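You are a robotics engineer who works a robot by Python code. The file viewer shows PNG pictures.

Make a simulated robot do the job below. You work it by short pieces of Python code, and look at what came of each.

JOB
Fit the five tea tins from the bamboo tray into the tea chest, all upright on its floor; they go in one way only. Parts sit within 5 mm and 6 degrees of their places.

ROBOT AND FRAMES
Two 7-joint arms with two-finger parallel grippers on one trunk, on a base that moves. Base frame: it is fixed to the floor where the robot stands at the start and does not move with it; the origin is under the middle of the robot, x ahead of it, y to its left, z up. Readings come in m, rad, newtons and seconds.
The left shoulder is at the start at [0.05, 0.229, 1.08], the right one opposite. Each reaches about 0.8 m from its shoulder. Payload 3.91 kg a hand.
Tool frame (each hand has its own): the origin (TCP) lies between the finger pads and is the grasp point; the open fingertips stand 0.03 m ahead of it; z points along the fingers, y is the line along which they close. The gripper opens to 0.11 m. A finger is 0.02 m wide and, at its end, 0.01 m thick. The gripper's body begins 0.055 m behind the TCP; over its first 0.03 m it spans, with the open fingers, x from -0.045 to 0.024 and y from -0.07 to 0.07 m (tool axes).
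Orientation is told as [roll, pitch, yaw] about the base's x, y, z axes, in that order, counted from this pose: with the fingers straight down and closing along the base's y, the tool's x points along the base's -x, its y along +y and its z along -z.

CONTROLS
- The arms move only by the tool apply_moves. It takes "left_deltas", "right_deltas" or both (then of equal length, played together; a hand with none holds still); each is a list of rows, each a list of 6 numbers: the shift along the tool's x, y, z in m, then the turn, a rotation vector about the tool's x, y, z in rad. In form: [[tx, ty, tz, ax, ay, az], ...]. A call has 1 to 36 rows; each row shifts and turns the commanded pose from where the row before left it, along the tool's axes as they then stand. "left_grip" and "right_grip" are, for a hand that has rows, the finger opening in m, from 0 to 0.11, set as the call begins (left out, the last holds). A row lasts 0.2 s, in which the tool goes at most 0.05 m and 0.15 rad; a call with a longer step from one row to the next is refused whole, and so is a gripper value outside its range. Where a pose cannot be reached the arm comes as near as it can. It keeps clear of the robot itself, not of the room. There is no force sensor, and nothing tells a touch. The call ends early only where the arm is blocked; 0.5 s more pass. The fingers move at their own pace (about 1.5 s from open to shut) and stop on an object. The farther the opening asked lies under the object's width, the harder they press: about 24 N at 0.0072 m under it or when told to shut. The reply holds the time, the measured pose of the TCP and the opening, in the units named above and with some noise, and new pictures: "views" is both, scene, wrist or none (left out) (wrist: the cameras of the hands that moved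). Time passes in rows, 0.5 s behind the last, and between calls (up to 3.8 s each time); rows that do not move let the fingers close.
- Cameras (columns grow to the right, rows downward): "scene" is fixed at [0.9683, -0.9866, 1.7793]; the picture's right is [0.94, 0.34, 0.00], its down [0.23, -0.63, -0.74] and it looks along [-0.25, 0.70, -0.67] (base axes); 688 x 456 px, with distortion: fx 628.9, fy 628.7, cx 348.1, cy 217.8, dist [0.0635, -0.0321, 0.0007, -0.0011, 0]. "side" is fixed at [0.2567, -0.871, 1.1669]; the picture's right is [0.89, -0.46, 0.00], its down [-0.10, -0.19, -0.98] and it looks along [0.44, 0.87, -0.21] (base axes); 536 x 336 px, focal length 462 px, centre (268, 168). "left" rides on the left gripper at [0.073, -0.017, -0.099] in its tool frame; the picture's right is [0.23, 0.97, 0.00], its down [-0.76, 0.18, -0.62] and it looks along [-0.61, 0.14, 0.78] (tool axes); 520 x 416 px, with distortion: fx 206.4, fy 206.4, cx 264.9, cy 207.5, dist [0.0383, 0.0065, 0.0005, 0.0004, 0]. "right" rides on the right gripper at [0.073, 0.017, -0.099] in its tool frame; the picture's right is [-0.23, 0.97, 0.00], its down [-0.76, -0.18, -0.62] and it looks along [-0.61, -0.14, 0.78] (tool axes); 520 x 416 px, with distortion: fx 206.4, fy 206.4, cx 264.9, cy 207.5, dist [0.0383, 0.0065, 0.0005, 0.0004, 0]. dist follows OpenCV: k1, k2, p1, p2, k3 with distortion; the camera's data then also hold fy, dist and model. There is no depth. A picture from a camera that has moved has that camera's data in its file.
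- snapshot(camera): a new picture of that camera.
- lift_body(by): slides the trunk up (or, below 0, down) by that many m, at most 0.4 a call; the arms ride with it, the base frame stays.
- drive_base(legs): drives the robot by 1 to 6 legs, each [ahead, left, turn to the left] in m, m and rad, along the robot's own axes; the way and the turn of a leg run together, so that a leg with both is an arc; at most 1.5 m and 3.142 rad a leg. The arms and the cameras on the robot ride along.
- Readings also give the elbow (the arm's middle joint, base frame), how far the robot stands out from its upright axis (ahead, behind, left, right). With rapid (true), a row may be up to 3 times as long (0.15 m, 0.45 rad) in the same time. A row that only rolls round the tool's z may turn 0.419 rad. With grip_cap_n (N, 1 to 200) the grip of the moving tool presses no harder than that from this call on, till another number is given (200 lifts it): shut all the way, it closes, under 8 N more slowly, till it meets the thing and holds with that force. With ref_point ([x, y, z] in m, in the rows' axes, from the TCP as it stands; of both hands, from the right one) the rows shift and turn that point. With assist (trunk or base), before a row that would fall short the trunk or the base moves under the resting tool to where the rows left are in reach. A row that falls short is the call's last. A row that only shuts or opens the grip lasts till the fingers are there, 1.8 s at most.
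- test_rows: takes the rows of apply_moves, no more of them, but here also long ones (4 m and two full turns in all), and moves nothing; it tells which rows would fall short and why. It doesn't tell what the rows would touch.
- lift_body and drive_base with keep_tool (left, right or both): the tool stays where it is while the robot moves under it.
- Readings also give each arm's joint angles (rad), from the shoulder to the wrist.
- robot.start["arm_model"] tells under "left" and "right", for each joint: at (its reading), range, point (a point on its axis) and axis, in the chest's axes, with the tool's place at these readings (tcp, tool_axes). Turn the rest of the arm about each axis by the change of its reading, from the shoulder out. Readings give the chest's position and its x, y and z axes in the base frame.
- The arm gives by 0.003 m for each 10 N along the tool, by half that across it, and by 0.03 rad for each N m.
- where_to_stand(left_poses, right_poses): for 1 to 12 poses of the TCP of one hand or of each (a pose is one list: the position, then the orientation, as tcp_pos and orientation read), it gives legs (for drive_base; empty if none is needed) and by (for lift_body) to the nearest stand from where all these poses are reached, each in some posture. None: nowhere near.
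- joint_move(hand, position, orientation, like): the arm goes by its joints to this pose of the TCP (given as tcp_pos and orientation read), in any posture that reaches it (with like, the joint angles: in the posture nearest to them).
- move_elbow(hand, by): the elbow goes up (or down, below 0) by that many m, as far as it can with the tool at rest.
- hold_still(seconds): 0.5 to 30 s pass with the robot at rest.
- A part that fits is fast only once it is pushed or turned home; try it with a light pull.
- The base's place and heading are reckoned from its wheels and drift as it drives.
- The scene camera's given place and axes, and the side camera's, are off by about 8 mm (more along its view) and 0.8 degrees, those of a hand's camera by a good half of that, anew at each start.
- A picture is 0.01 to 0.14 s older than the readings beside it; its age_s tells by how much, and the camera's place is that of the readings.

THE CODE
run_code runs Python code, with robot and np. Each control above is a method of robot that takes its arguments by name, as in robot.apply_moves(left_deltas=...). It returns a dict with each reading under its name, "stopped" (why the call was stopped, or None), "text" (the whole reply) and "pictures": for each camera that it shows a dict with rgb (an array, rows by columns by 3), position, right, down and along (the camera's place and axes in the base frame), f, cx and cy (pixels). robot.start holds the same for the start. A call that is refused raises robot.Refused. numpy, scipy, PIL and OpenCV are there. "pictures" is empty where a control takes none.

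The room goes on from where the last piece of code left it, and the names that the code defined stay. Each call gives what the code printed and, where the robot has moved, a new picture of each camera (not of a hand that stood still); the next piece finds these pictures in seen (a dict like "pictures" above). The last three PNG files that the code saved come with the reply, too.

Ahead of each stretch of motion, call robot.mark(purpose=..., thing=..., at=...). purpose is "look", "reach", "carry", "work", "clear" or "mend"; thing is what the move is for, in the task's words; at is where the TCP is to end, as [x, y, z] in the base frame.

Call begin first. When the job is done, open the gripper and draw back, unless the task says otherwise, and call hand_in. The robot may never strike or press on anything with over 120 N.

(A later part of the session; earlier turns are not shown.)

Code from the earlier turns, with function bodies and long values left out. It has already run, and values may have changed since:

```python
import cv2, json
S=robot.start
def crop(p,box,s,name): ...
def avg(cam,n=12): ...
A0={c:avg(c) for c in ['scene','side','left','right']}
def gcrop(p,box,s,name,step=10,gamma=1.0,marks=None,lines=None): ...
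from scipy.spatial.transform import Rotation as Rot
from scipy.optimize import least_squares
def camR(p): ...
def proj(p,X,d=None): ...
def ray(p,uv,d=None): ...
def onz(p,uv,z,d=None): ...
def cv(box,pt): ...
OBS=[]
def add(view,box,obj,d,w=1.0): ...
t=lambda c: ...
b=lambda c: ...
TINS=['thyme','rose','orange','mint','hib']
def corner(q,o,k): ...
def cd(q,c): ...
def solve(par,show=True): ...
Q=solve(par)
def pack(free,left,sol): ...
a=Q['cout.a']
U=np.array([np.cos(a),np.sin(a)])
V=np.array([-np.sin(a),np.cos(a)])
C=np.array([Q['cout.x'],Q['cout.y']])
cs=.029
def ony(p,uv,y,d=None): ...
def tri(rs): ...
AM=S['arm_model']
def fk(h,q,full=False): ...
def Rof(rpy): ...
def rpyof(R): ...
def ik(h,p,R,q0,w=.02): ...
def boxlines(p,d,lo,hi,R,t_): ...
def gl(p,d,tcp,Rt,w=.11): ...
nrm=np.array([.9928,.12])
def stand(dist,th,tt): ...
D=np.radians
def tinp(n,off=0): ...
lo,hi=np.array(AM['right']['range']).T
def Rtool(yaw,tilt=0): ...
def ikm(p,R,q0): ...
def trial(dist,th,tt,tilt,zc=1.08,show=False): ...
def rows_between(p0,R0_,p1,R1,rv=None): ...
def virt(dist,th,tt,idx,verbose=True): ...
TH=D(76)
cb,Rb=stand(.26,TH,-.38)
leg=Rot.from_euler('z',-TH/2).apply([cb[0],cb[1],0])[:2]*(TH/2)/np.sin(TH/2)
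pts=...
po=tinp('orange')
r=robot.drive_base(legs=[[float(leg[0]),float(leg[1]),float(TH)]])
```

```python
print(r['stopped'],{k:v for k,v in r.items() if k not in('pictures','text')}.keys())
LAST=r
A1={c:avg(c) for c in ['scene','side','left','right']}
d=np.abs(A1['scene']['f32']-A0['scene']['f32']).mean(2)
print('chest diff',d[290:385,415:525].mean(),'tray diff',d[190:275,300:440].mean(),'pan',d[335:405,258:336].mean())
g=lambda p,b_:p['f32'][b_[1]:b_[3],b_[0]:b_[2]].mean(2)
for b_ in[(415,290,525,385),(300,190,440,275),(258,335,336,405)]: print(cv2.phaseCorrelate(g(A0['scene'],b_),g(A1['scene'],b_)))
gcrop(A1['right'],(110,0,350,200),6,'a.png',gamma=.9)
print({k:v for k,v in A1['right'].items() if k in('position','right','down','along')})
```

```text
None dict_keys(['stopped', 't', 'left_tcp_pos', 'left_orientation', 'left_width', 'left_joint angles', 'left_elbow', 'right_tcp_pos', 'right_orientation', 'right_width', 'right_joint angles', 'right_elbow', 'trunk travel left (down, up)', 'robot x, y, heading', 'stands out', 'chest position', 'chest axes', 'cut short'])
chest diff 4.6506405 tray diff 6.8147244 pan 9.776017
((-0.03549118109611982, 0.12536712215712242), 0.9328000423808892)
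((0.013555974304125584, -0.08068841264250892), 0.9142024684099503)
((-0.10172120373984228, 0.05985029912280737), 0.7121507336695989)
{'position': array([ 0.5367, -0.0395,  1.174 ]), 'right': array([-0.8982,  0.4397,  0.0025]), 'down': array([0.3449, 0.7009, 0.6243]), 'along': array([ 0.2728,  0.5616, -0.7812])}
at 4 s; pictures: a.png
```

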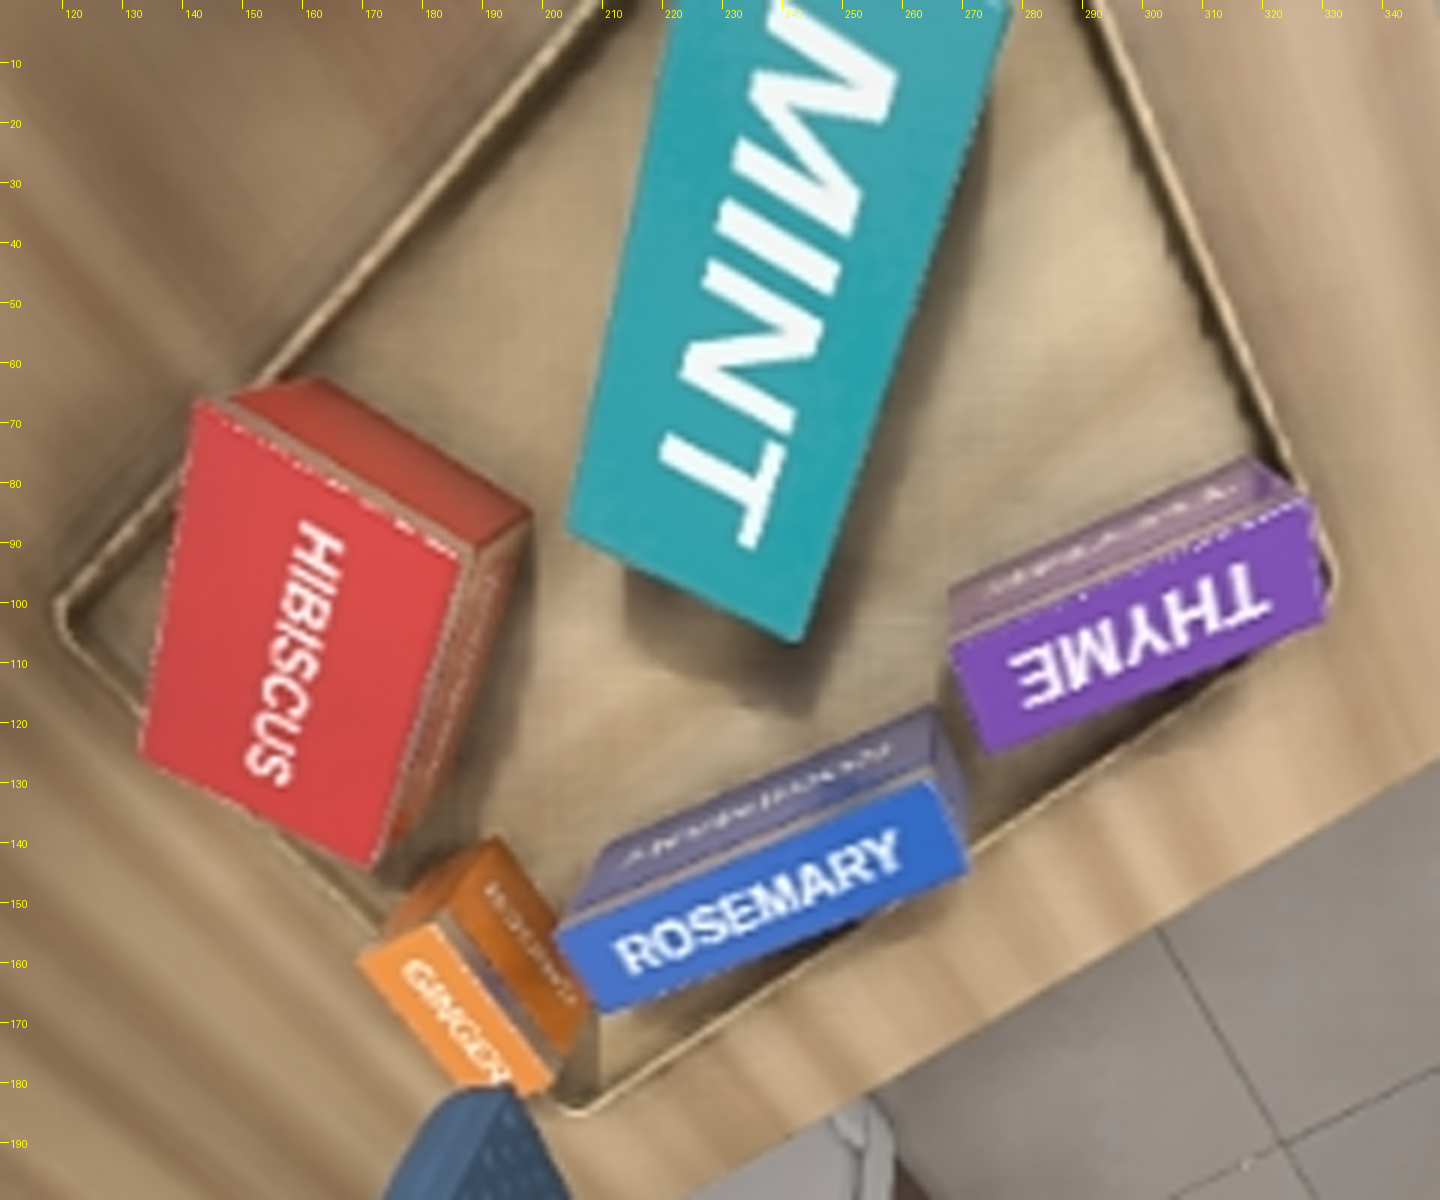

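```python
src=r'''
from scipy.ndimage import map_coordinates, gaussian_filter1d
def rv(v): return cv2.Rodrigues(np.asarray(v,float))[0]
def Rz(a_): c,s=np.cos(a_),np.sin(a_); return np.array([[c,-s,0],[s,c,0],[0,0,1]])
def g6(q,n): return np.array([q[f'{n}.{i}'] for i in range(6)])
def toolpose(q,st):
    s=ST[st]; d=g6(q,'st.'+st); p=s['p']+d[:3]; R=rv(d[3:])@s['R']
    if s.get('old'): Rd=Rz(q['dr.a']); p=Rd@p+[q['dr.x'],q['dr.y'],0]; R=Rd@R
    return p,R
def campose(q,v):
    cam=v['cam']; d=g6(q,cam)
    if cam in('scene','side'):
        R=v['R0']; c=v['pic']['position']+R.T@d[:3]; R=rv(d[3:])@R
        Rd=Rz(q['dr.a']); return Rd@c+[q['dr.x'],q['dr.y'],0],R@Rd.T
    p,Rt=toolpose(q,v['st']); mp,mR=MOUNT[cam]
    return p+Rt@(mp+mR.T@d[:3]),rv(d[3:])@mR@Rt.T
def pj(p,c,R,X):
    Y=(X-c)@R.T; x=Y[:,0]/Y[:,2]; y=Y[:,1]/Y[:,2]
    if 'dist' in p:
        k1,k2,p1,p2,k3=p['dist']; r2=x*x+y*y; g=1+k1*r2+k2*r2**2+k3*r2**3
        x,y=x*g+2*p1*x*y+p2*(r2+2*x*x), y*g+p1*(r2+2*y*y)+2*p2*x*y
    return np.c_[p['f']*x+p['cx']+PXO,p.get('fy',p['f'])*y+p['cy']+PXO]
def box(q,o,v=None):
    """centre of top face, axes, (L/2,W/2,H)"""
    if o in('cout','cin'):
        return np.array([q['cout.x'],q['cout.y'],q['zct']]),Rz(q['cout.a']),np.array([q[o+'.L']/2,q[o+'.W']/2,q['zct']-q['zcb' if o=='cout' else 'zcf']])
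    if o in('bA','bB'):
        R=Rz(q['cout.a']); return np.array([q['cout.x'],q['cout.y'],q['zbt']])+R@[q[o+'.u'],q[o+'.v'],0],R,np.array([q[o+'.L']/2,q[o+'.W']/2,q['zbt']-q['zcf']])
    n,_,k=o.partition('@'); h=np.array([q[n+'.L']/2,q[n+'.W']/2,q['H']])
    if k.startswith('h'):
        p,Rt=toolpose(q,v['st']); d=g6(q,o); return p+Rt@d[:3],Rt@rv(d[3:])@HELD[o],h
    return np.array([q[o+'.x'],q[o+'.y'],q['ztt'] if k=='' else q['zcf']+q['H']]),Rz(q[o+'.a']),h
def wpts(q,o,v,loc):
    c,R,h=box(q,o,v); return c+(loc*h)@R.T
def solids(q,v):
    L=[]
    for o in v['objs']:
        c,R,h=box(q,o,v)
        if o=='cin': continue
        if o=='cout':
            hi_=box(q,'cin')[2]
            for s in(-1,1):
                L.append((c+R@[s*(h[0]+hi_[0])/2,0,-h[2]/2],R,np.array([(h[0]-hi_[0])/2,h[1],h[2]/2]),o))
                L.append((c+R@[0,s*(h[1]+hi_[1])/2,-h[2]/2],R,np.array([h[0],(h[1]-hi_[1])/2,h[2]/2]),o))
            L.append((c+R@[0,0,-(h[2]+hi_[2])/2],R,np.array([h[0],h[1],(h[2]-hi_[2])/2]),o))
        else: L.append((c+R@[0,0,-h[2]/2],R,np.array([h[0],h[1],h[2]/2]),o))
    if v.get('st'):
        p,R=toolpose(q,v['st']); w=ST[v['st']]['w']
        for s in(-1,1):
            L.append((p+R@[0,s*(w/2+.0065),.0],R,np.array([.0115,.0065,.0315]),'f'))
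            L.append((p+R@[0,s*(w/2+.0105),-.022],R,np.array([.0125,.0105,.034]),'f'))
        if v['cam'] in('scene','side'):
            L.append((p+R@[-.005,0,-.085],R,np.array([.04,.075,.035]),'g')); L.append((p+R@[0,0,-.17],R,np.array([.05,.05,.065]),'g')); L.append((p+R@[.07,.017,-.11],R,np.array([.035,.035,.03]),'g'))
    return L
def hidden(c,X,L,eps=.0004):
    hid=np.zeros(len(X),bool)
    for cc,R,h,o in L:
        o_=R.T@(c-cc); d=(X-c)@R; d=np.where(np.abs(d)<1e-9,1e-9,d); hh=h-eps
        t1=(-hh-o_)/d; t2=(hh-o_)/d; tn=np.minimum(t1,t2).max(1); tf=np.maximum(t1,t2).min(1)
        hid|=(tn<tf)&(tn<1)&(tf>0)
    return hid
EDGES=[((-1,s,z),(1,s,z)) for s in(-1,1) for z in(0,-1)]+[((s,-1,z),(s,1,z)) for s in(-1,1) for z in(0,-1)]+[((s,t_,0),(s,t_,-1)) for s in(-1,1) for t_ in(-1,1)]
def samples(q,v,step=2.5):
    c,R=campose(q,v); L=solids(q,v); pic=v['pic']; Hh,Ww=pic['rgb'].shape[:2]; out=[]
    for o in v['objs']:
        if o in v.get('skip',()): continue
        for ei,(e0,e1) in enumerate(EDGES):
            e0=np.array(e0,float); e1=np.array(e1,float)
            if ei>=8 and o not in('cout','cin','bA','bB'): e0[2]=-.16
            X=wpts(q,o,v,np.array([e0,e1]))
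            if (((X-c)@R.T)[:,2]<.02).any(): continue
            n=np.linalg.norm(np.diff(pj(pic,c,R,X),axis=0))
            if n<6 or n>1500: continue
            s=np.arange(2.5,n-2.4,step)/n; loc=e0+s[:,None]*(e1-e0); X=wpts(q,o,v,loc); uv=pj(pic,c,R,X)
            tn=pj(pic,c,R,wpts(q,o,v,loc+1e-3*(e1-e0)))-uv; tn/=np.linalg.norm(tn,axis=1)[:,None]
            ok=~hidden(c,X,L)&(uv[:,0]>4)&(uv[:,1]>4)&(uv[:,0]<Ww-5)&(uv[:,1]<Hh-5)
            if v.get('mask') is not None: ok&=~v['mask'][np.clip(uv[:,1].astype(int),0,Hh-1),np.clip(uv[:,0].astype(int),0,Ww-1)]
            if ok.sum(): out.append(dict(o=o,e=ei,loc=loc[ok],uv=uv[ok],tn=tn[ok]))
    return out
def measure(q,v,rng=1.5):
    img=v['pic']['f32']; M=[]; s=np.arange(-rng-1.5,rng+1.51,.125)
    for e in samples(q,v):
        tn=e['tn']; nr=np.c_[-tn[:,1],tn[:,0]]; prof=0
        for k in(-1,0,1):
            P_=e['uv'][:,None]+s[None,:,None]*nr[:,None]+k*tn[:,None]
            prof=prof+np.stack([map_coordinates(img[...,ch],[P_[...,1],P_[...,0]],order=1,mode='nearest') for ch in range(3)],-1)/3
        G=gaussian_filter1d(prof,3.5,axis=1,order=1,mode='nearest')*8; g=np.sqrt((G**2).mean(-1))
        pk=np.zeros_like(g,bool); pk[:,1:-1]=(g[:,1:-1]>g[:,:-2])&(g[:,1:-1]>=g[:,2:]); pk&=(np.abs(s)<=rng)[None]
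        sc=np.where(pk,g*np.exp(-.5*(s/rng/.7)**2),0); i=sc.argmax(1); ar=np.arange(len(i)); gi=g[ar,i]
        ok=(sc[ar,i]>0)&(gi>4)&(gi>.5*g[:,np.abs(s)<=rng+.6].max(1))
        if ok.sum()<2: continue
        i=np.clip(i,1,len(s)-2); den=g[ar,i-1]-2*gi+g[ar,i+1]; off=s[i]+.125*np.clip(.5*(g[ar,i-1]-g[ar,i+1])/np.where(den==0,1,den),-1,1)
        w=np.minimum(gi/15,1)**.5*min(1,(6/ok.sum())**.5)
        M.append(dict(o=e['o'],e=e['e'],loc=e['loc'][ok],nr=nr[ok],uv=(e['uv']+off[:,None]*nr)[ok],w=w[ok]))
    G={}
    for m in M: G.setdefault(m['o'],[]).append(m)
    v['M']={o:{k:np.concatenate([m[k] for m in ms]) for k in('loc','nr','uv','w')}|{'e':np.concatenate([[m['e']]*len(m['w']) for m in ms])} for o,ms in G.items()}
def vres(q,v):
    c,R=campose(q,v); r=[]
    for o,m in v.get('M',{}).items():
        r.append(((pj(v['pic'],c,R,wpts(q,o,v,m['loc']))-m['uv'])*m['nr']).sum(1)*m['w']/v.get('sig',.35))
    for o,loc,uv,sg in v.get('pts',[]):
        X=wpts(q,o,v,np.array([loc],float)) if o!='tool' else (lambda p,Rt:(p+Rt@np.array(loc))[None])(*toolpose(q,v['st']))
        r.append((pj(v['pic'],c,R,X)[0]-uv)/sg)
    return np.concatenate(r) if r else np.zeros(0)
class Spy(dict):
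    def __init__(s,d): dict.__init__(s,d); s.used=set()
    def __getitem__(s,k): s.used.add(k); return dict.__getitem__(s,k)
def fit(q,views,free=None,iters=6):
    keys=[k for k in q if free is None or free(k)]; ix={k:i for i,k in enumerate(keys)}; q=dict(q)
    for it in range(iters):
        Hm=np.zeros((len(keys),)*2); b_=np.zeros(len(keys))
        for fn,rob in [((lambda qq,v=v:vres(qq,v)),True) for v in views]+[(f,False) for f in EXTRA]:
            sp=Spy(q); r0=fn(sp); ks=[k for k in sp.used if k in ix]
            if not len(r0) or not ks: continue
            J=np.zeros((len(r0),len(ks)))
            for j,k in enumerate(ks):
                old=q[k]; q[k]=old+1e-6; J[:,j]=(fn(q)-r0)/1e-6; q[k]=old
            w=1/(1+(r0/1.3)**2) if rob else np.ones(len(r0)); I=[ix[k] for k in ks]
            Hm[np.ix_(I,I)]+=J.T@(J*w[:,None]); b_[I]+=J.T@(w*r0)
        for k,i in ix.items():
            mu,sg=PRI.get(k,(q[k],.05)); Hm[i,i]+=1/sg**2; b_[i]+=(q[k]-mu)/sg**2
        dx=-np.linalg.solve(Hm,b_)
        for k,i in ix.items(): q[k]+=dx[i]
    global COV,KEYS
    COV=np.linalg.inv(Hm); KEYS=ix
    return q
def show(q,pat):
    print(' | '.join(f"{k} {q[k]:.4f}"+(f"±{np.sqrt(COV[KEYS[k],KEYS[k]]):.4f}" if k in KEYS else '') for k in q if any(k.startswith(p) for p in pat)))
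def overlay(q,v,bx,s,name,gamma=.8,meas=False):
    L=[]
    for e in samples(q,v,step=1.5):
        for uv,tn in zip(e['uv'],e['tn']): L.append([tuple(uv-.3*tn),tuple(uv+.3*tn)])
    gcrop(v['pic'],bx,s,name,step=20,gamma=gamma,lines=L)
def station(q,name,r,hand='right',old=False,sp=.0008,sr=.0015):
    ST[name]=dict(p=np.array(r[hand+'_tcp_pos']),R=Rof(r[hand+'_orientation']),w=r[hand+'_width'],old=old,r={k:x for k,x in r.items() if k!='pictures'})
    for i in range(6): q[f'st.{name}.{i}']=0.; PRI[f'st.{name}.{i}']=(0,sp if i<3 else sr)
def view(name,pic,st,cam,objs,**kw):
    VW[name]=dict(name=name,pic=pic,st=st,cam=cam,objs=list(objs),R0=camR(pic),mask=HMASK.get(cam),**kw); return VW[name]
'''
exec(src)
PXO=0.; ST={}; VW={}; PRI={}; EXTRA=[]; HELD={}
def polymask(pts,shape=(416,520)):
    m=np.zeros(shape,np.uint8); cv2.fillPoly(m,[np.array(pts,np.int32)],1); return m>0
HMASK={'right':polymask([(0,290),(110,268),(470,219),(520,212),(520,416),(0,416)]),'left':polymask([(0,218),(60,224),(450,276),(520,285),(520,416),(0,416)])}
MOUNT={}
for h,sy in(('right',1),('left',-1)):
    Rs=[camR(A[h])@Rof(rr[h+'_orientation']) for A,rr in((A0,S),(A1,LAST))]
    print(h,[(Rof(rr[h+'_orientation']).T@(A[h]['position']-rr[h+'_tcp_pos'])).round(4) for A,rr in((A0,S),(A1,LAST))])
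    MOUNT[h]=(np.array([.073,sy*.017,-.099]),Rot.from_matrix(Rs).mean().as_matrix())
q={k:float(x) for k,x in Q.items() if k not in('ztb','bA.x','bA.y','bB.x','bB.y')}
q.update({'H':.065,'bA.u':.058,'bA.v':-.029,'bB.u':0.,'bB.v':-.058,'dr.x':0.,'dr.y':0.,'dr.a':0.})
for k in('dr.x','dr.y'): PRI[k]=(0,.015)
PRI['dr.a']=(0,.03)
for c in ['scene','side','left','right']:
    for i,s in enumerate(np.array([.005,.005,.008,.008,.008,.008])*(1 if c in('scene','side') else .55)): PRI[f'{c}.{i}']=(0,s)
station(q,'r0',S,'right',True); station(q,'l0',S,'left',True); station(q,'r1',LAST); station(q,'l1',LAST,'left')
CH=['cout','cin','bA','bB']
view('scene0',A0['scene'],None,'scene',TINS+CH); view('side0',A0['side'],None,'side',TINS+CH)
view('r0',A0['right'],'r0','right',TINS); view('l0',A0['left'],'l0','left',TINS,sig=.5)
v=view('r1',A1['right'],'r1','right',TINS+CH); view('l1',A1['left'],'l1','left',TINS,sig=.5)
for vn,o,k,uv,w in OBS: VW[{'scene':'scene0','side':'side0','left':'l0','right':'r0'}[vn]].setdefault('pts',[]).append((o,(k[0],k[1],0 if k[2]=='t' else -1),uv,.7))
B=(110,0,6)
v['pts']=[(o,l,np.array(cv(B,p)),.7) for o,l,p in [('hib',(-1,-1,0),(197,400)),('hib',(-1,1,0),(463,557)),('hib',(1,1,0),(372,872)),('hib',(1,-1,0),(137,752)),('hib',(-1,1,-1),(533,512)),('mint',(1,-1,0),(565,526)),('mint',(1,1,0),(800,645)),('thyme',(-1,-1,0),(1305,502)),('thyme',(1,-1,0),(948,648)),('thyme',(1,1,0),(990,757)),('thyme',(-1,-1,-1),(1252,455)),('rose',(-1,-1,0),(928,780)),('rose',(-1,1,0),(970,870)),('rose',(1,1,0),(603,1017)),('rose',(1,-1,0),(553,935)),('orange',(1,-1,0),(357,960)),('orange',(-1,-1,0),(435,925)),('orange',(-1,1,0),(555,1082))]]
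q=fit(q,VW.values(),iters=12); show(q,['dr','z','H','right','st.r1'])
for rng in(2,1.5,1.2):
    for v in VW.values(): measure(q,v,rng)
    q=fit(q,VW.values(),iters=4)
show(q,['dr','z','H','right','cout','cin','b']+TINS)
overlay(q,VW['r1'],(0,0,350,200),4,'a.png'); overlay(q,VW['scene0'],(295,180,530,390),6,'b.png'); overlay(q,VW['side0'],(155,195,470,298),5,'c.png')
```

```text
right [array([ 0.0738,  0.0181, -0.0983]), array([ 0.073 ,  0.0168, -0.0995])]
left [array([ 0.0756, -0.0152, -0.0986]), array([ 0.0731, -0.016 , -0.0981])]
ztt 0.8539±0.0033 | zct 0.8319±0.0034 | zcb 0.7841±0.0036 | zcf 0.7944±0.0038 | zbt 0.8315±0.0034 | right.0 -0.0021±0.0023 | right.1 -0.0000±0.0022 | right.2 0.0001±0.0030 | right.3 0.0016±0.0035 | right.4 0.0042±0.0032 | right.5 0.0036±0.0034 | H 0.0650±0.0006 | dr.x -0.0059±0.0032 | dr.y 0.0069±0.0045 | dr.a 0.0009±0.0056 | st.r1.0 0.0000±0.0008 | st.r1.1 -0.0000±0.0008 | st.r1.2 0.0002±0.0008 | st.r1.3 0.0000±0.0015 | st.r1.4 -0.0001±0.0015 | st.r1.5 0.0000±0.0015
ztt 0.8545±0.0028 | zct 0.8332±0.0029 | zcb 0.7847±0.0030 | zcf 0.7940±0.0030 | zbt 0.8325±0.0029 | thyme.x 0.5274±0.0020 | thyme.y 0.0451±0.0022 | thyme.a -0.0861±0.0036 | thyme.L 0.0840±0.0004 | thyme.W 0.0267±0.0002 | rose.x 0.6421±0.0022 | rose.y 0.0630±0.0022 | rose.a -0.0619±0.0039 | rose.L 0.1128±0.0006 | rose.W 0.0266±0.0002 | orange.x 0.7382±0.0024 | orange.y 0.0567±0.0023 | orange.a -0.0046±0.0066 | orange.L 0.0267±0.0003 | orange.W 0.0555±0.0004 | mint.x 0.5748±0.0020 | mint.y -0.0454±0.0022 | mint.a 0.7002±0.0035 | mint.L 0.1125±0.0006 | mint.W 0.0557±0.0003 | hib.x 0.7106±0.0023 | hib.y -0.0358±0.0022 | hib.a 0.5832±0.0039 | hib.L 0.0839±0.0005 | hib.W 0.0558±0.0003 | cout.x 0.9054±0.0029 | cout.y -0.2007±0.0026 | cout.a 0.3386±0.0032 | cout.L 0.1655±0.0009 | cout.W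 0.1647±0.0008 | cin.L 0.1459±0.0008 | cin.W 0.1455±0.0008 | bA.L 0.0269±0.0004 | bA.W 0.0279±0.0004 | bB.L 0.0273±0.0004 | bB.W 0.0266±0.0004 | right.0 -0.0015±0.0020 | right.1 0.0012±0.0019 | right.2 -0.0006±0.0025 | right.3 0.0007±0.0017 | right.4 0.0036±0.0020 | right.5 0.0066±0.0023 | H 0.0659±0.0003 | bA.u 0.0576±0.0004 | bA.v -0.0293±0.0003 | bB.u -0.0001±0.0003 | bB.v -0.0574±0.0004 | dr.x -0.0053±0.0027 | dr.y 0.0014±0.0030 | dr.a 0.0110±0.0022
at 4 s; pictures: a.png, b.png, c.png
```

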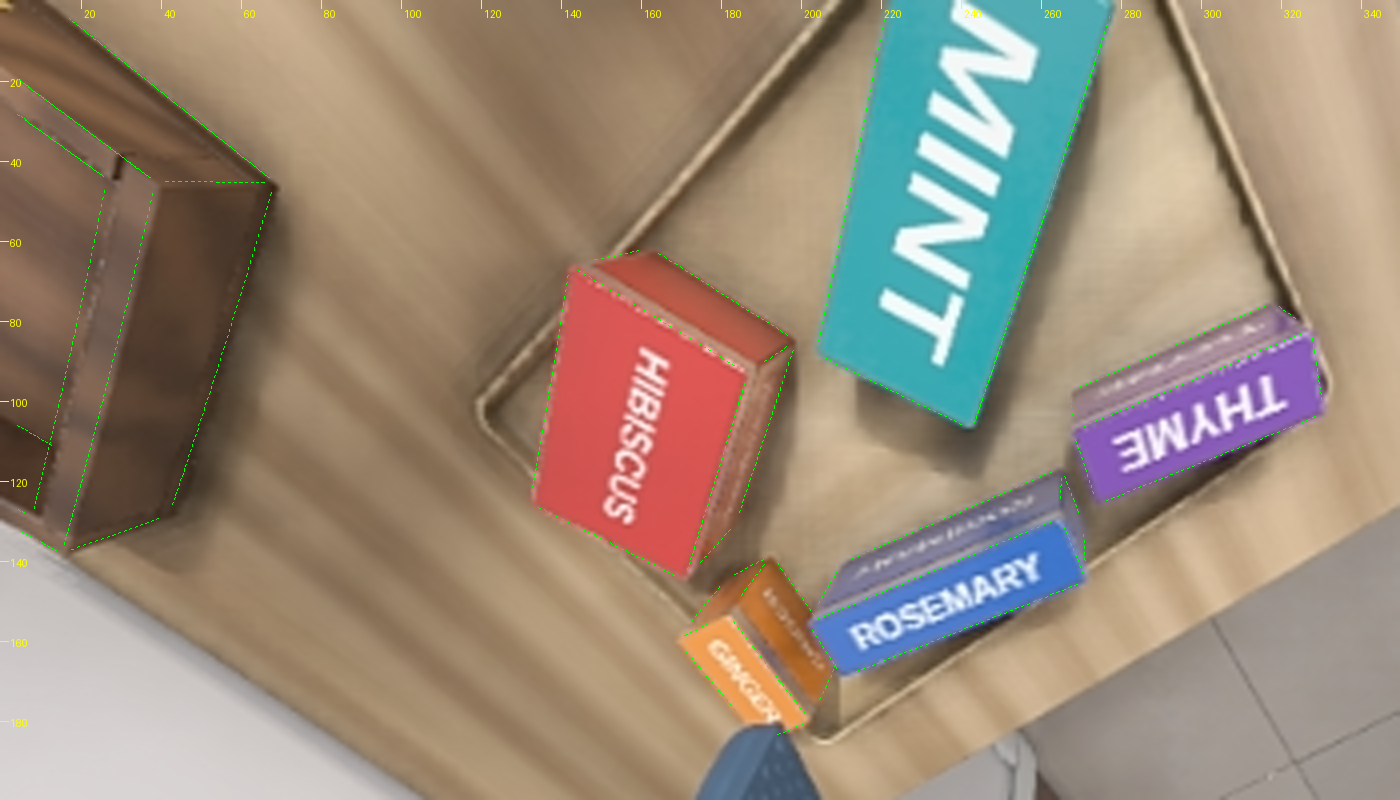

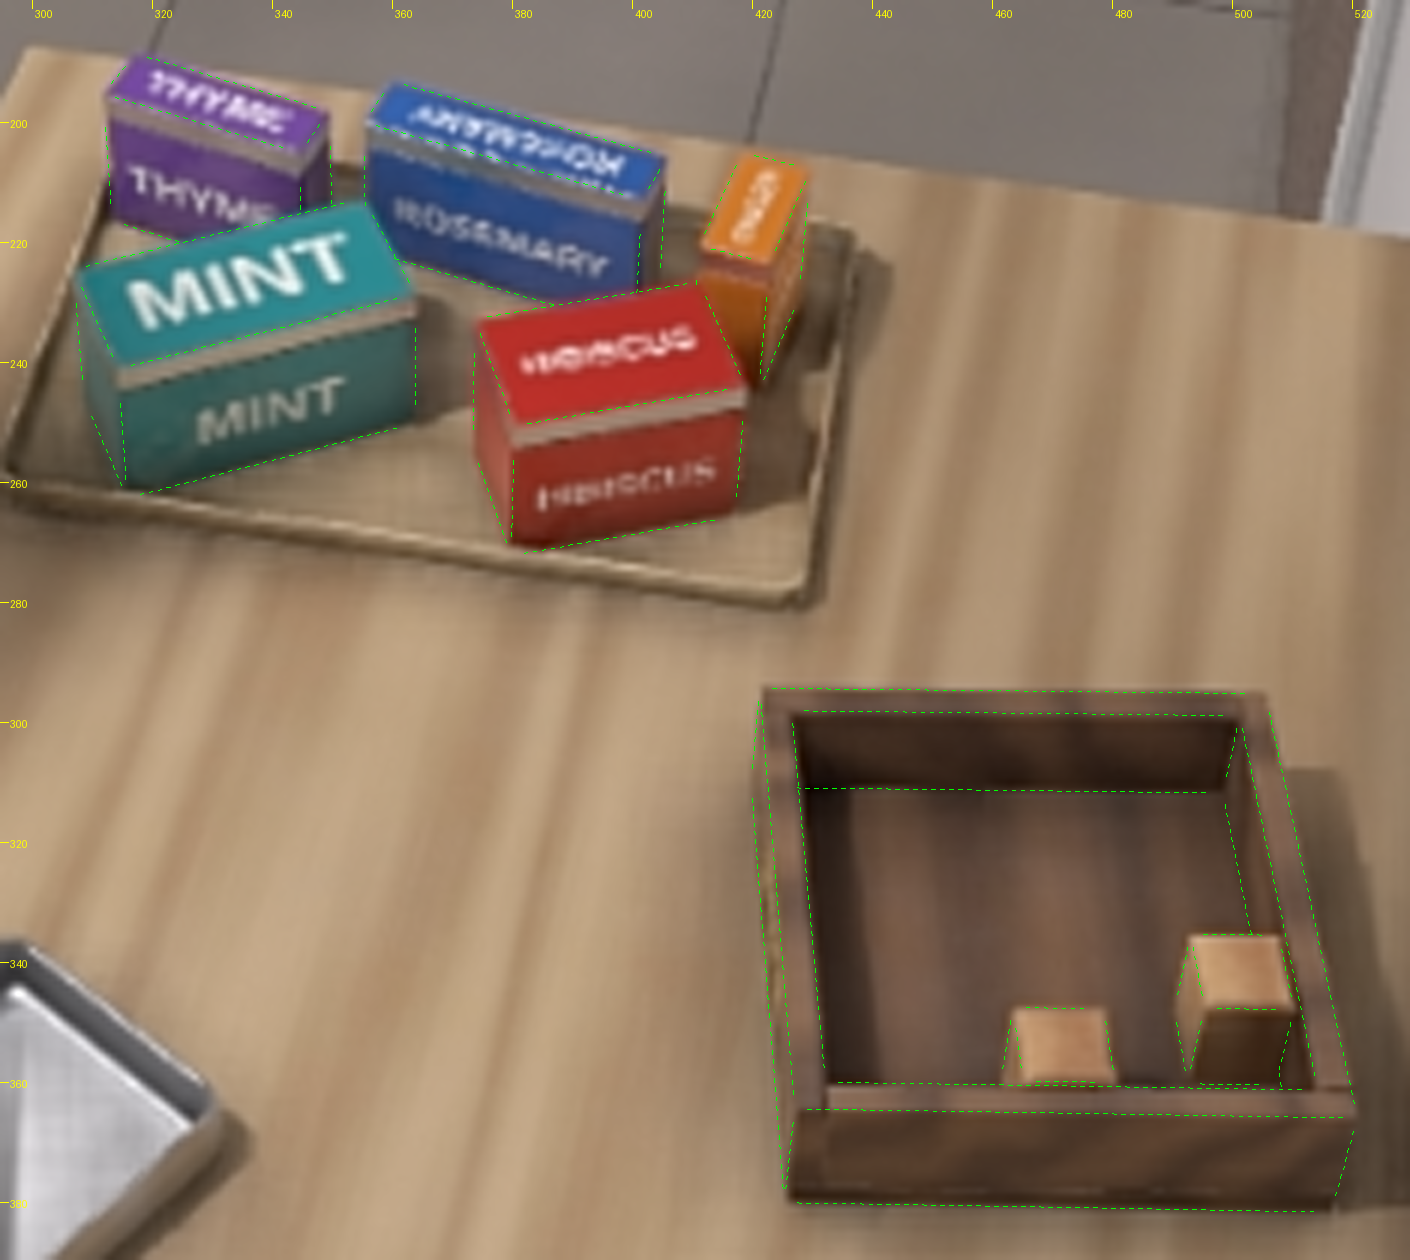

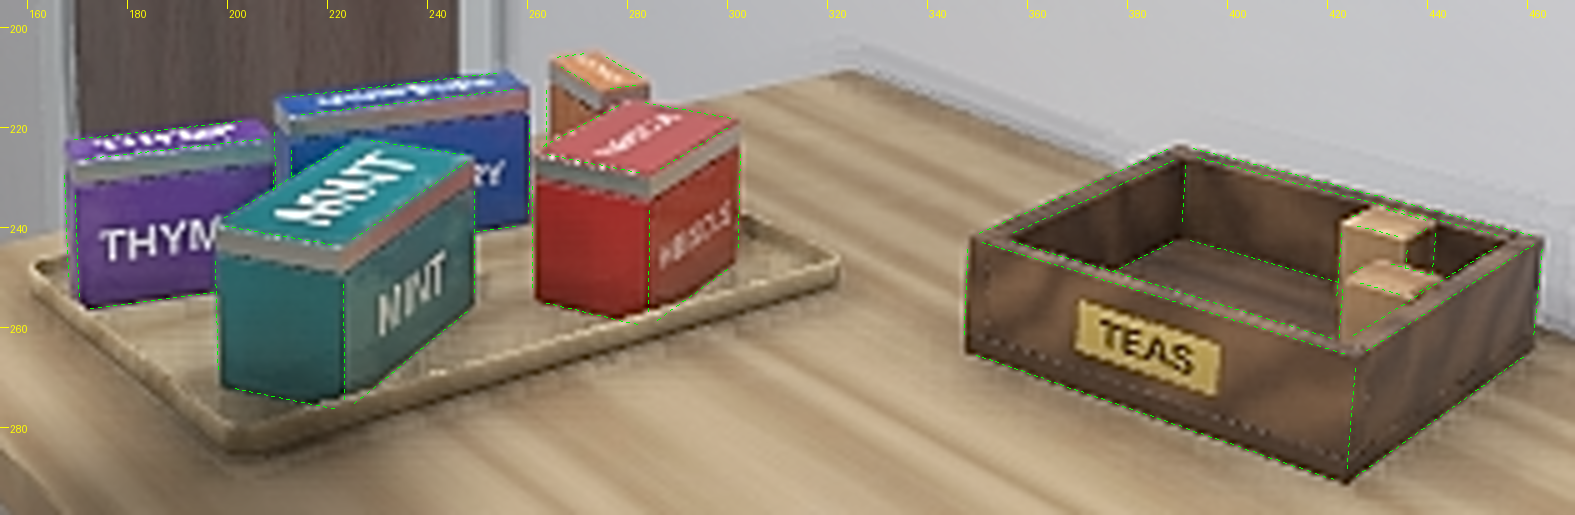

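```python
def fingerlines(q,v):
    c,R=campose(q,v); p,Rt=toolpose(q,v['st']); w=ST[v['st']]['w']; L=[]
    for s in(-1,1):
        for a_,b_ in [((-.01,w/2,-.03),(-.01,w/2,.03)),((.01,w/2,-.03),(.01,w/2,.03)),((-.01,w/2,.03),(.01,w/2,.03)),((.01,w/2,.03),(.01,w/2+.01,.03))]:
            X=np.linspace(a_,b_,8)*[1,s,1]; L.append([tuple(x) for x in pj(v['pic'],c,R,X@Rt.T+p)])
    return L
v=VW['r1']
gcrop(v['pic'],(140,170,220,275),10,'a.png',gamma=.6,lines=fingerlines(q,v))
gcrop(v['pic'],(345,132,445,240),10,'b.png',gamma=.6,lines=fingerlines(q,v))
print(LAST['right_width'])
```

```text
0.11
at 4 s; pictures: a.png, b.png
```

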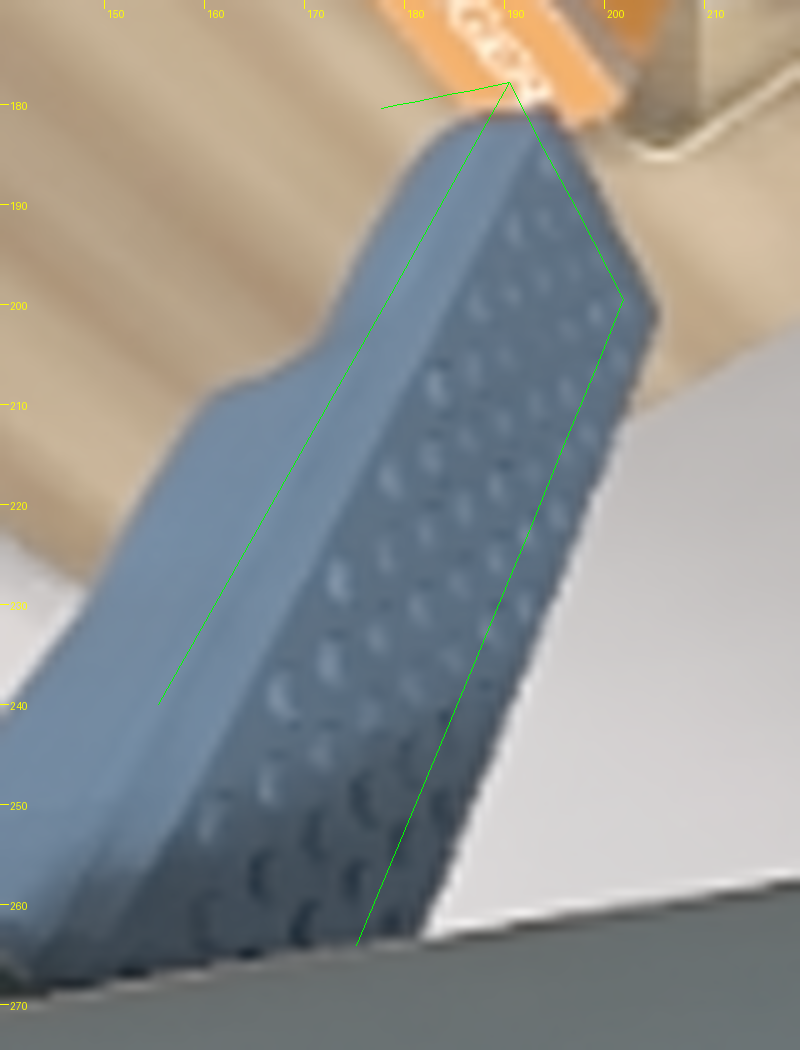

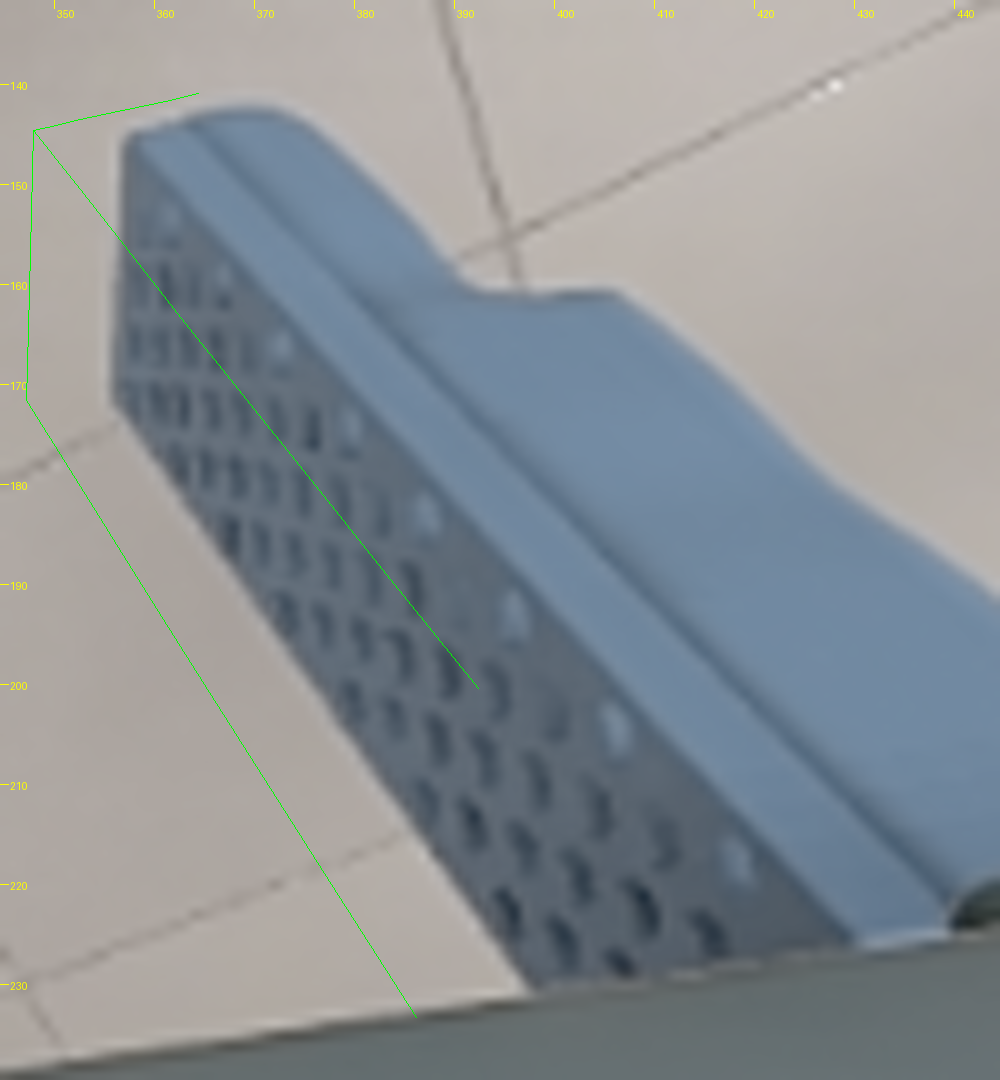

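```python
q.update({'f.x':.01,'f.z':.03,'f.g':0.,'s.x':.024,'s.z':-.062,'s.y1':.022,'s.y2':.04})
PRI.update({'f.x':(.01,.0004),'f.z':(.0297,.0006),'f.g':(0,.0005),'s.x':(.024,.003)})
B1=(140,170,10);B2=(345,132,10);B3=(130,115,8);B4=(0,0,3)
FO={'right':dict(c=[(1,-1,cv(B1,(546,107)),.6),(-1,-1,cv(B1,(660,313)),.6),(1,1,cv(B2,(124,133)),.6),(-1,1,cv(B2,(112,403)),.6)],
   l=[(-1,-1,cv(B1,(420,938))),(1,-1,cv(B1,(330,490))),(1,-1,cv(B1,(105,890))),(-1,1,cv(B2,(537,990))),(1,1,cv(B2,(858,940)))]),
  'left':dict(c=[(1,-1,cv(B3,(382,240)),.8),(-1,-1,cv(B3,(392,440)),.8),(1,1,cv(B4,(1042,536)),1),(-1,1,cv(B4,(1007,603)),1)],l=[(-1,-1,cv(B3,(60,972))),(-1,1,cv(B4,(1100,803)))])}
def blob(img,u,v,r):
    g=img.mean(2); x0,y0=int(u-r),int(v-r); w=g[y0:y0+2*r+1,x0:x0+2*r+1]; w=cv2.resize(w,None,fx=4,fy=4,interpolation=cv2.INTER_CUBIC)
    m=(w<(np.median(w)+np.percentile(w,3))/2).astype(np.uint8); n,lab,st,ce=cv2.connectedComponentsWithStats(m); k=1+st[1:,4].argmax()
    h=cv2.convexHull(np.argwhere(lab==k)[:,::-1].astype(np.int32)); M=cv2.moments(h); return (M['m10']/M['m00']+.5)/4-.5+x0,(M['m01']/M['m00']+.5)/4-.5+y0
SCR={'right':[(122.5,295),(185,285.3),(360.8,261.5),(451.7,251)],'left':[(79.3,260.3),(180.1,270.3),(375.4,294),(446.8,304)]}
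for h in SCR: print([np.round(blob(A1[h]['f32'],u,v,16),1) for u,v in SCR[h]])
def fres(q):
    r=[]
    for h in('right','left'):
        d=g6(q,h); mp,mR=MOUNT[h]; c=mp+mR.T@d[:3]; R=rv(d[3:])@mR; pic=A1[h]; g=.055+q['f.g']
        for sx,sy,uv,sg in FO[h]['c']: r+=list((pj(pic,c,R,np.array([[sx*q['f.x'],sy*g,q['f.z']]]))[0]-uv)/sg)
        for sx,sy,uv in FO[h]['l']:
            P_=pj(pic,c,R,np.array([[sx*q['f.x'],sy*g,z] for z in np.linspace(-.045,.02,14)])); i=np.linalg.norm((P_[1:]+P_[:-1])/2-uv,axis=1).argmin(); t_=P_[i+1]-P_[i]; e=np.array(uv)-P_[i]
            r.append((t_[0]*e[1]-t_[1]*e[0])/np.linalg.norm(t_)/1.0)
        X=np.array([[q['s.x'],y,q['s.z']] for y in(-q['s.y2'],-q['s.y1'],q['s.y1'],q['s.y2'])]); r+=list(((pj(pic,c,R,X)-SCR[h])/.7).ravel())
    return np.array(r)
EXTRA[:]=[fres]
q=fit(q,VW.values(),iters=8)
for rng in(1.5,1.2):
    for v in VW.values(): measure(q,v,rng)
    q=fit(q,VW.values(),iters=4)
print(fres(q).round(1))
show(q,['dr','z','H','right','left','cout','cin','b','f.','s.','st.r1']+TINS)
def gl2(q,v,st):
    c,R=campose(q,v); p,Rt=toolpose(q,st); w=ST[st]['w']; L=[]
    for s in(-1,1):
        for y in (w/2,w/2+.01):
            X=np.array([(-.01,y,-.02),(-.01,y,.03),(.01,y,.03),(.01,y,-.02)])*[1,s,1]; L.append([tuple(x) for x in pj(v['pic'],c,R,X@Rt.T+p)])
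    return L
gcrop(A0['side'],(130,100,210,190),8,'a.png',gamma=.7,lines=gl2(q,VW['side0'],'r0'))
gcrop(A0['scene'],(150,160,240,245),8,'b.png',gamma=.7,lines=gl2(q,VW['scene0'],'r0'))
gcrop(A1['scene'],(340,90,400,155),10,'c.png',gamma=.7,lines=gl2(q,VW['scene0'],'r1'))
```

```text
[array([122.9, 294.6]), array([184.8, 285.1]), array([360.3, 261.4]), array([451.4, 251.1])]
[array([ 79.2, 259.9]), array([180.1, 269.9]), array([375.1, 293.9]), array([446.4, 304.2])]
[-0.2 -1.  -0.6  0.1  0.2 -0.4  0.  -0.8  0.6 -0.9 -1.9  0.7  0.2 -0.4
 -0.6 -0.3 -0.1 -0.1  0.3  0.   0.3  0.2 -0.8  0.4  3.   0.6 -0.4  0.1
 -0.3  0.6 -0.4 -0.2 -0.1  0.3  0.   0.3  0.  -0.6  0. ]
ztt 0.8503±0.0016 | zct 0.8281±0.0016 | zcb 0.7791±0.0018 | zcf 0.7886±0.0017 | zbt 0.8274±0.0017 | thyme.x 0.5312±0.0008 | thyme.y 0.0456±0.0010 | thyme.a -0.0921±0.0029 | thyme.L 0.0845±0.0003 | thyme.W 0.0269±0.0002 | rose.x 0.6466±0.0010 | rose.y 0.0630±0.0010 | rose.a -0.0673±0.0034 | rose.L 0.1133±0.0004 | rose.W 0.0268±0.0002 | orange.x 0.7433±0.0012 | orange.y 0.0563±0.0011 | orange.a -0.0088±0.0063 | orange.L 0.0268±0.0003 | orange.W 0.0558±0.0004 | mint.x 0.5786±0.0009 | mint.y -0.0456±0.0009 | mint.a 0.6950±0.0028 | mint.L 0.1131±0.0004 | mint.W 0.0560±0.0002 | hib.x 0.7152±0.0011 | hib.y -0.0366±0.0010 | hib.a 0.5783±0.0032 | hib.L 0.0844±0.0003 | hib.W 0.0560±0.0002 | cout.x 0.9106±0.0016 | cout.y -0.2024±0.0013 | cout.a 0.3341±0.0023 | cout.L 0.1666±0.0006 | cout.W 0.1655±0.0005 | cin.L 0.1468±0.0006 | cin.W 0.1468±0.0005 | bA.L 0.0271±0.0004 | bA.W 0.0281±0.0004 | bB.L 0.0275±0.0004 | bB.W 0.0268±0.0004 | left.0 0.0004±0.0003 | left.1 0.0004±0.0005 | left.2 0.0085±0.0012 | left.3 -0.0017±0.0017 | left.4 0.0016±0.0018 | left.5 -0.0142±0.0014 | right.0 -0.0052±0.0002 | right.1 0.0004±0.0005 | right.2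 0.0023±0.0012 | right.3 -0.0001±0.0015 | right.4 0.0056±0.0015 | right.5 0.0023±0.0014 | H 0.0663±0.0002 | bA.u 0.0580±0.0003 | bA.v -0.0295±0.0003 | bB.u -0.0000±0.0003 | bB.v -0.0577±0.0003 | dr.x -0.0051±0.0012 | dr.y 0.0038±0.0016 | dr.a 0.0109±0.0021 | st.r1.0 -0.0003±0.0007 | st.r1.1 0.0006±0.0007 | st.r1.2 0.0008±0.0006 | st.r1.3 0.0001±0.0013 | st.r1.4 -0.0002±0.0012 | st.r1.5 0.0006±0.0014 | f.x 0.0097±0.0002 | f.z 0.0296±0.0006 | f.g 0.0005±0.0004 | s.x 0.0215±0.0007 | s.z -0.0627±0.0010 | s.y1 0.0257±0.0004 | s.y2 0.0468±0.0007
at 4 s; pictures: a.png, b.png, c.png
```

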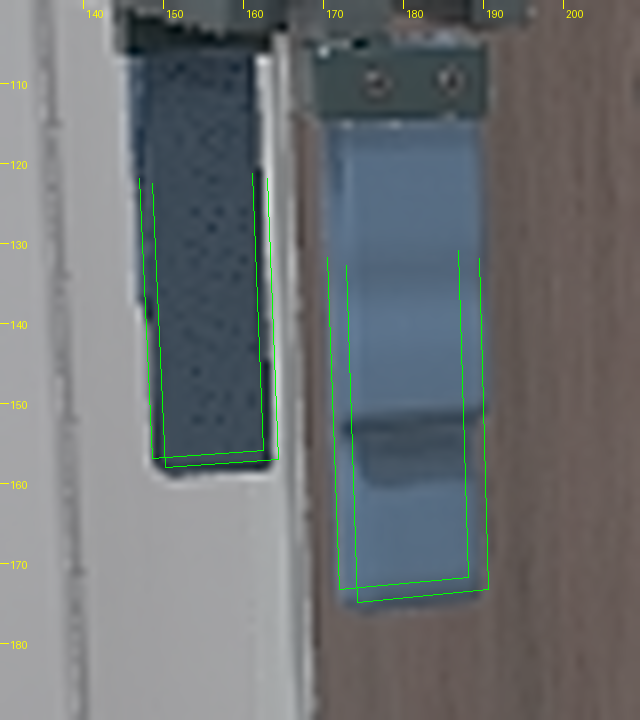

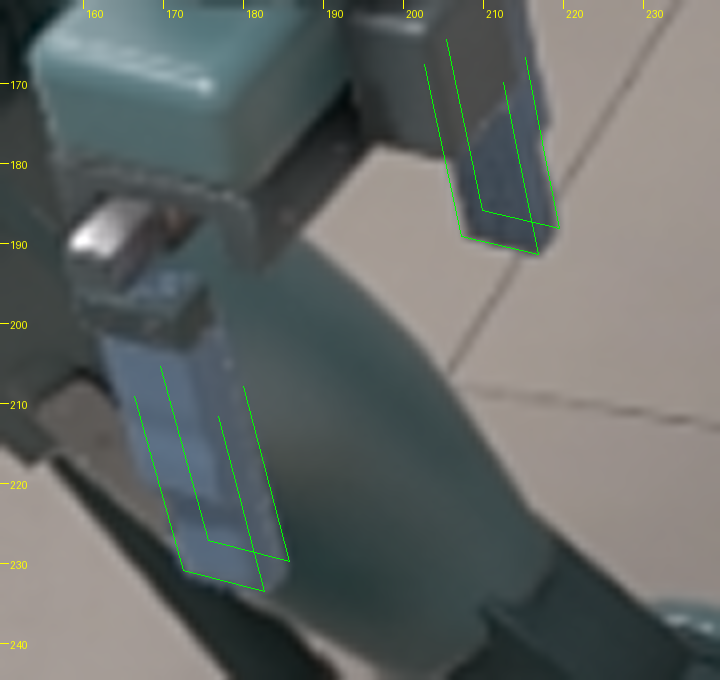

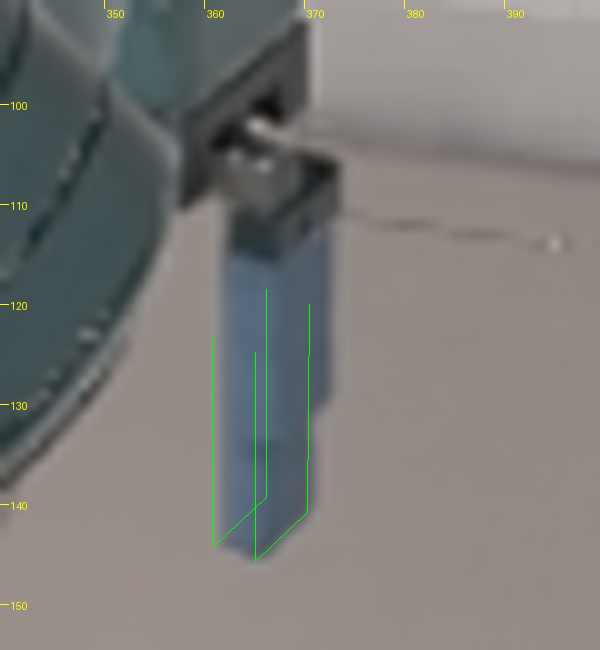

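```python
src2=r'''
def plan(wps):
    """wps: list of (xyz, yaw, speed m per row[, (roll,pitch) in the hand's yaw frame])"""
    cur=CMD.copy(); inc=[]
    for w in wps:
        tgt=np.r_[w[0],w[3] if len(w)>3 else cur[3:5],w[1]]; d=tgt-cur
        n=max(1,int(np.ceil(max(np.linalg.norm(d[:3])/w[2],np.linalg.norm(d[3:])/.145)-1e-9))); inc+=[d/n]*n; cur=tgt
    inc=np.array(inc)
    if len(inc)>1: inc=np.stack([np.convolve(inc[:,i],[.25,.5,.25]) for i in range(6)],1)
    P_=CMD+np.cumsum(inc,0); rows=[]; prev=CMD
    for x in P_:
        rows.append([float(t_) for t_ in rows_between(prev[:3],Rof(prev[3:]),x[:3],Rof(x[3:]))]); prev=x
    return rows,P_
def go(wps,grip=None,test=True,pre=0,post=0,**kw):
    global CMD,LAST
    rows,P_=plan(wps) if wps else ([],CMD[None])
    rows=[[0.]*6]*pre+rows+[[0.]*6]*post
    assert len(rows)<=36,len(rows)
    if test and wps:
        t_=robot.test_rows(right_deltas=rows)
        assert 'every row is in reach' in t_['text'],t_['text']
    if grip is not None: kw['right_grip']=float(grip)
    r=robot.apply_moves(right_deltas=rows,**kw); CMD=P_[-1].copy(); LAST=r; LOG.append((CMD.copy(),{k:x for k,x in r.items() if k!='pictures'}))
    print(len(rows),'rows; t',r['t'],'stopped',r['stopped'],'cmd',CMD.round(4),'\n  err mm',((np.array(r['right_tcp_pos'])-CMD[:3])*1e3).round(1),'rot',Rot.from_matrix(Rof(r['right_orientation'])@Rof(CMD[3:]).T).as_rotvec().round(4),'w',r['right_width'],'q',r['right_joint angles'],'elbow',r['right_elbow'],'chest',r['chest position'],[ (k,r[k]) for k in r if k not in BASEKEYS])
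    return r
def mark(purpose,thing,at): robot.mark(purpose=purpose,thing=thing,at=[float(x) for x in at])
def look(name,objs,cams=('right',),n=8):
    station(q,name,LAST)
    s=ST[name]; out=[]
    for c in cams:
        pic=avg(c,n); del pic['all']; out.append(view(name+('' if c=='right' else '.'+c),pic,name,c,objs))
        if c=='right':   # the picture carries a second reading of the same pose
            Rt=camR(pic).T@MOUNT['right'][1]; s['R']=Rot.from_matrix([s['R'],Rt]).mean().as_matrix(); s['p']=(s['p']+pic['position']-s['R']@MOUNT['right'][0])/2
    return out
def refine(vs,name,rngs=(4,2.5,1.5,1.2),extra=()):
    global q
    for rng in rngs:
        for v in vs: measure(q,v,rng if v['cam']=='right' else min(rng,1.5))
        if rng>2: q=fit(q,vs,free=lambda k:k.startswith('st.'+name+'.') or any(k.startswith(e) for e in extra),iters=3)
        else: q=fit(q,VW.values(),iters=3)
    for v in vs:
        r=vres(q,v); print(v['name'],'n',len(r),'med',np.median(np.abs(r)).round(2) if len(r) else None,end='; ')
    print()
'''
exec(src2)
LOG=[]; BASEKEYS=set(S)|{'pictures'}
p1,R1=toolpose(q,'r1'); CMD=np.r_[p1,0,0,1.346]
tg_=np.array([q['orange.x'],q['orange.y'],q['ztt']+.01]); yaw=q['orange.a']-np.pi/2
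mark('reach','ginger tin',tg_)
r=go([(tg_+[-.02,0,.085],yaw+.3,.04),(tg_+[0,0,.05],yaw,.02)],grip=.038)
vs=look('g0',TINS+CH); refine(vs,'g0')
show(q,['z','H','right','orange','st.g0'])
overlay(q,vs[0],(60,0,460,280),3,'a.png')
```

```text
24 rows; t 9.3 stopped None cmd [ 0.7433  0.0563  0.9103  0.      0.     -1.5796] 
  err mm [ 0.9 -1.4 -0.6] rot [-0.004   0.003   0.0016] w 0.0383 q [-0.71, 2.367, 0.15, 1.447, -0.794, 1.058, -0.197] elbow [0.6798, -0.201, 1.2351] chest [0.198, -0.3093, 1.0804] [("right joints allow a turn about the tool's z of", [3.316, -2.967])]
g0 n 544 med 0.33; 
ztt 0.8499±0.0011 | zct 0.8279±0.0011 | zcb 0.7787±0.0012 | zcf 0.7882±0.0012 | zbt 0.8272±0.0012 | orange.x 0.7445±0.0006 | orange.y 0.0553±0.0006 | orange.a -0.0131±0.0033 | orange.L 0.0273±0.0001 | orange.W 0.0562±0.0002 | right.0 -0.0052±0.0002 | right.1 0.0006±0.0004 | right.2 0.0013±0.0009 | right.3 -0.0008±0.0012 | right.4 0.0060±0.0013 | right.5 0.0017±0.0013 | H 0.0666±0.0002 | st.g0.0 -0.0005±0.0006 | st.g0.1 0.0007±0.0007 | st.g0.2 0.0008±0.0005 | st.g0.3 0.0010±0.0012 | st.g0.4 -0.0013±0.0011 | st.g0.5 0.0000±0.0011
at 9 s; pictures: scene, right, side, a.png
```

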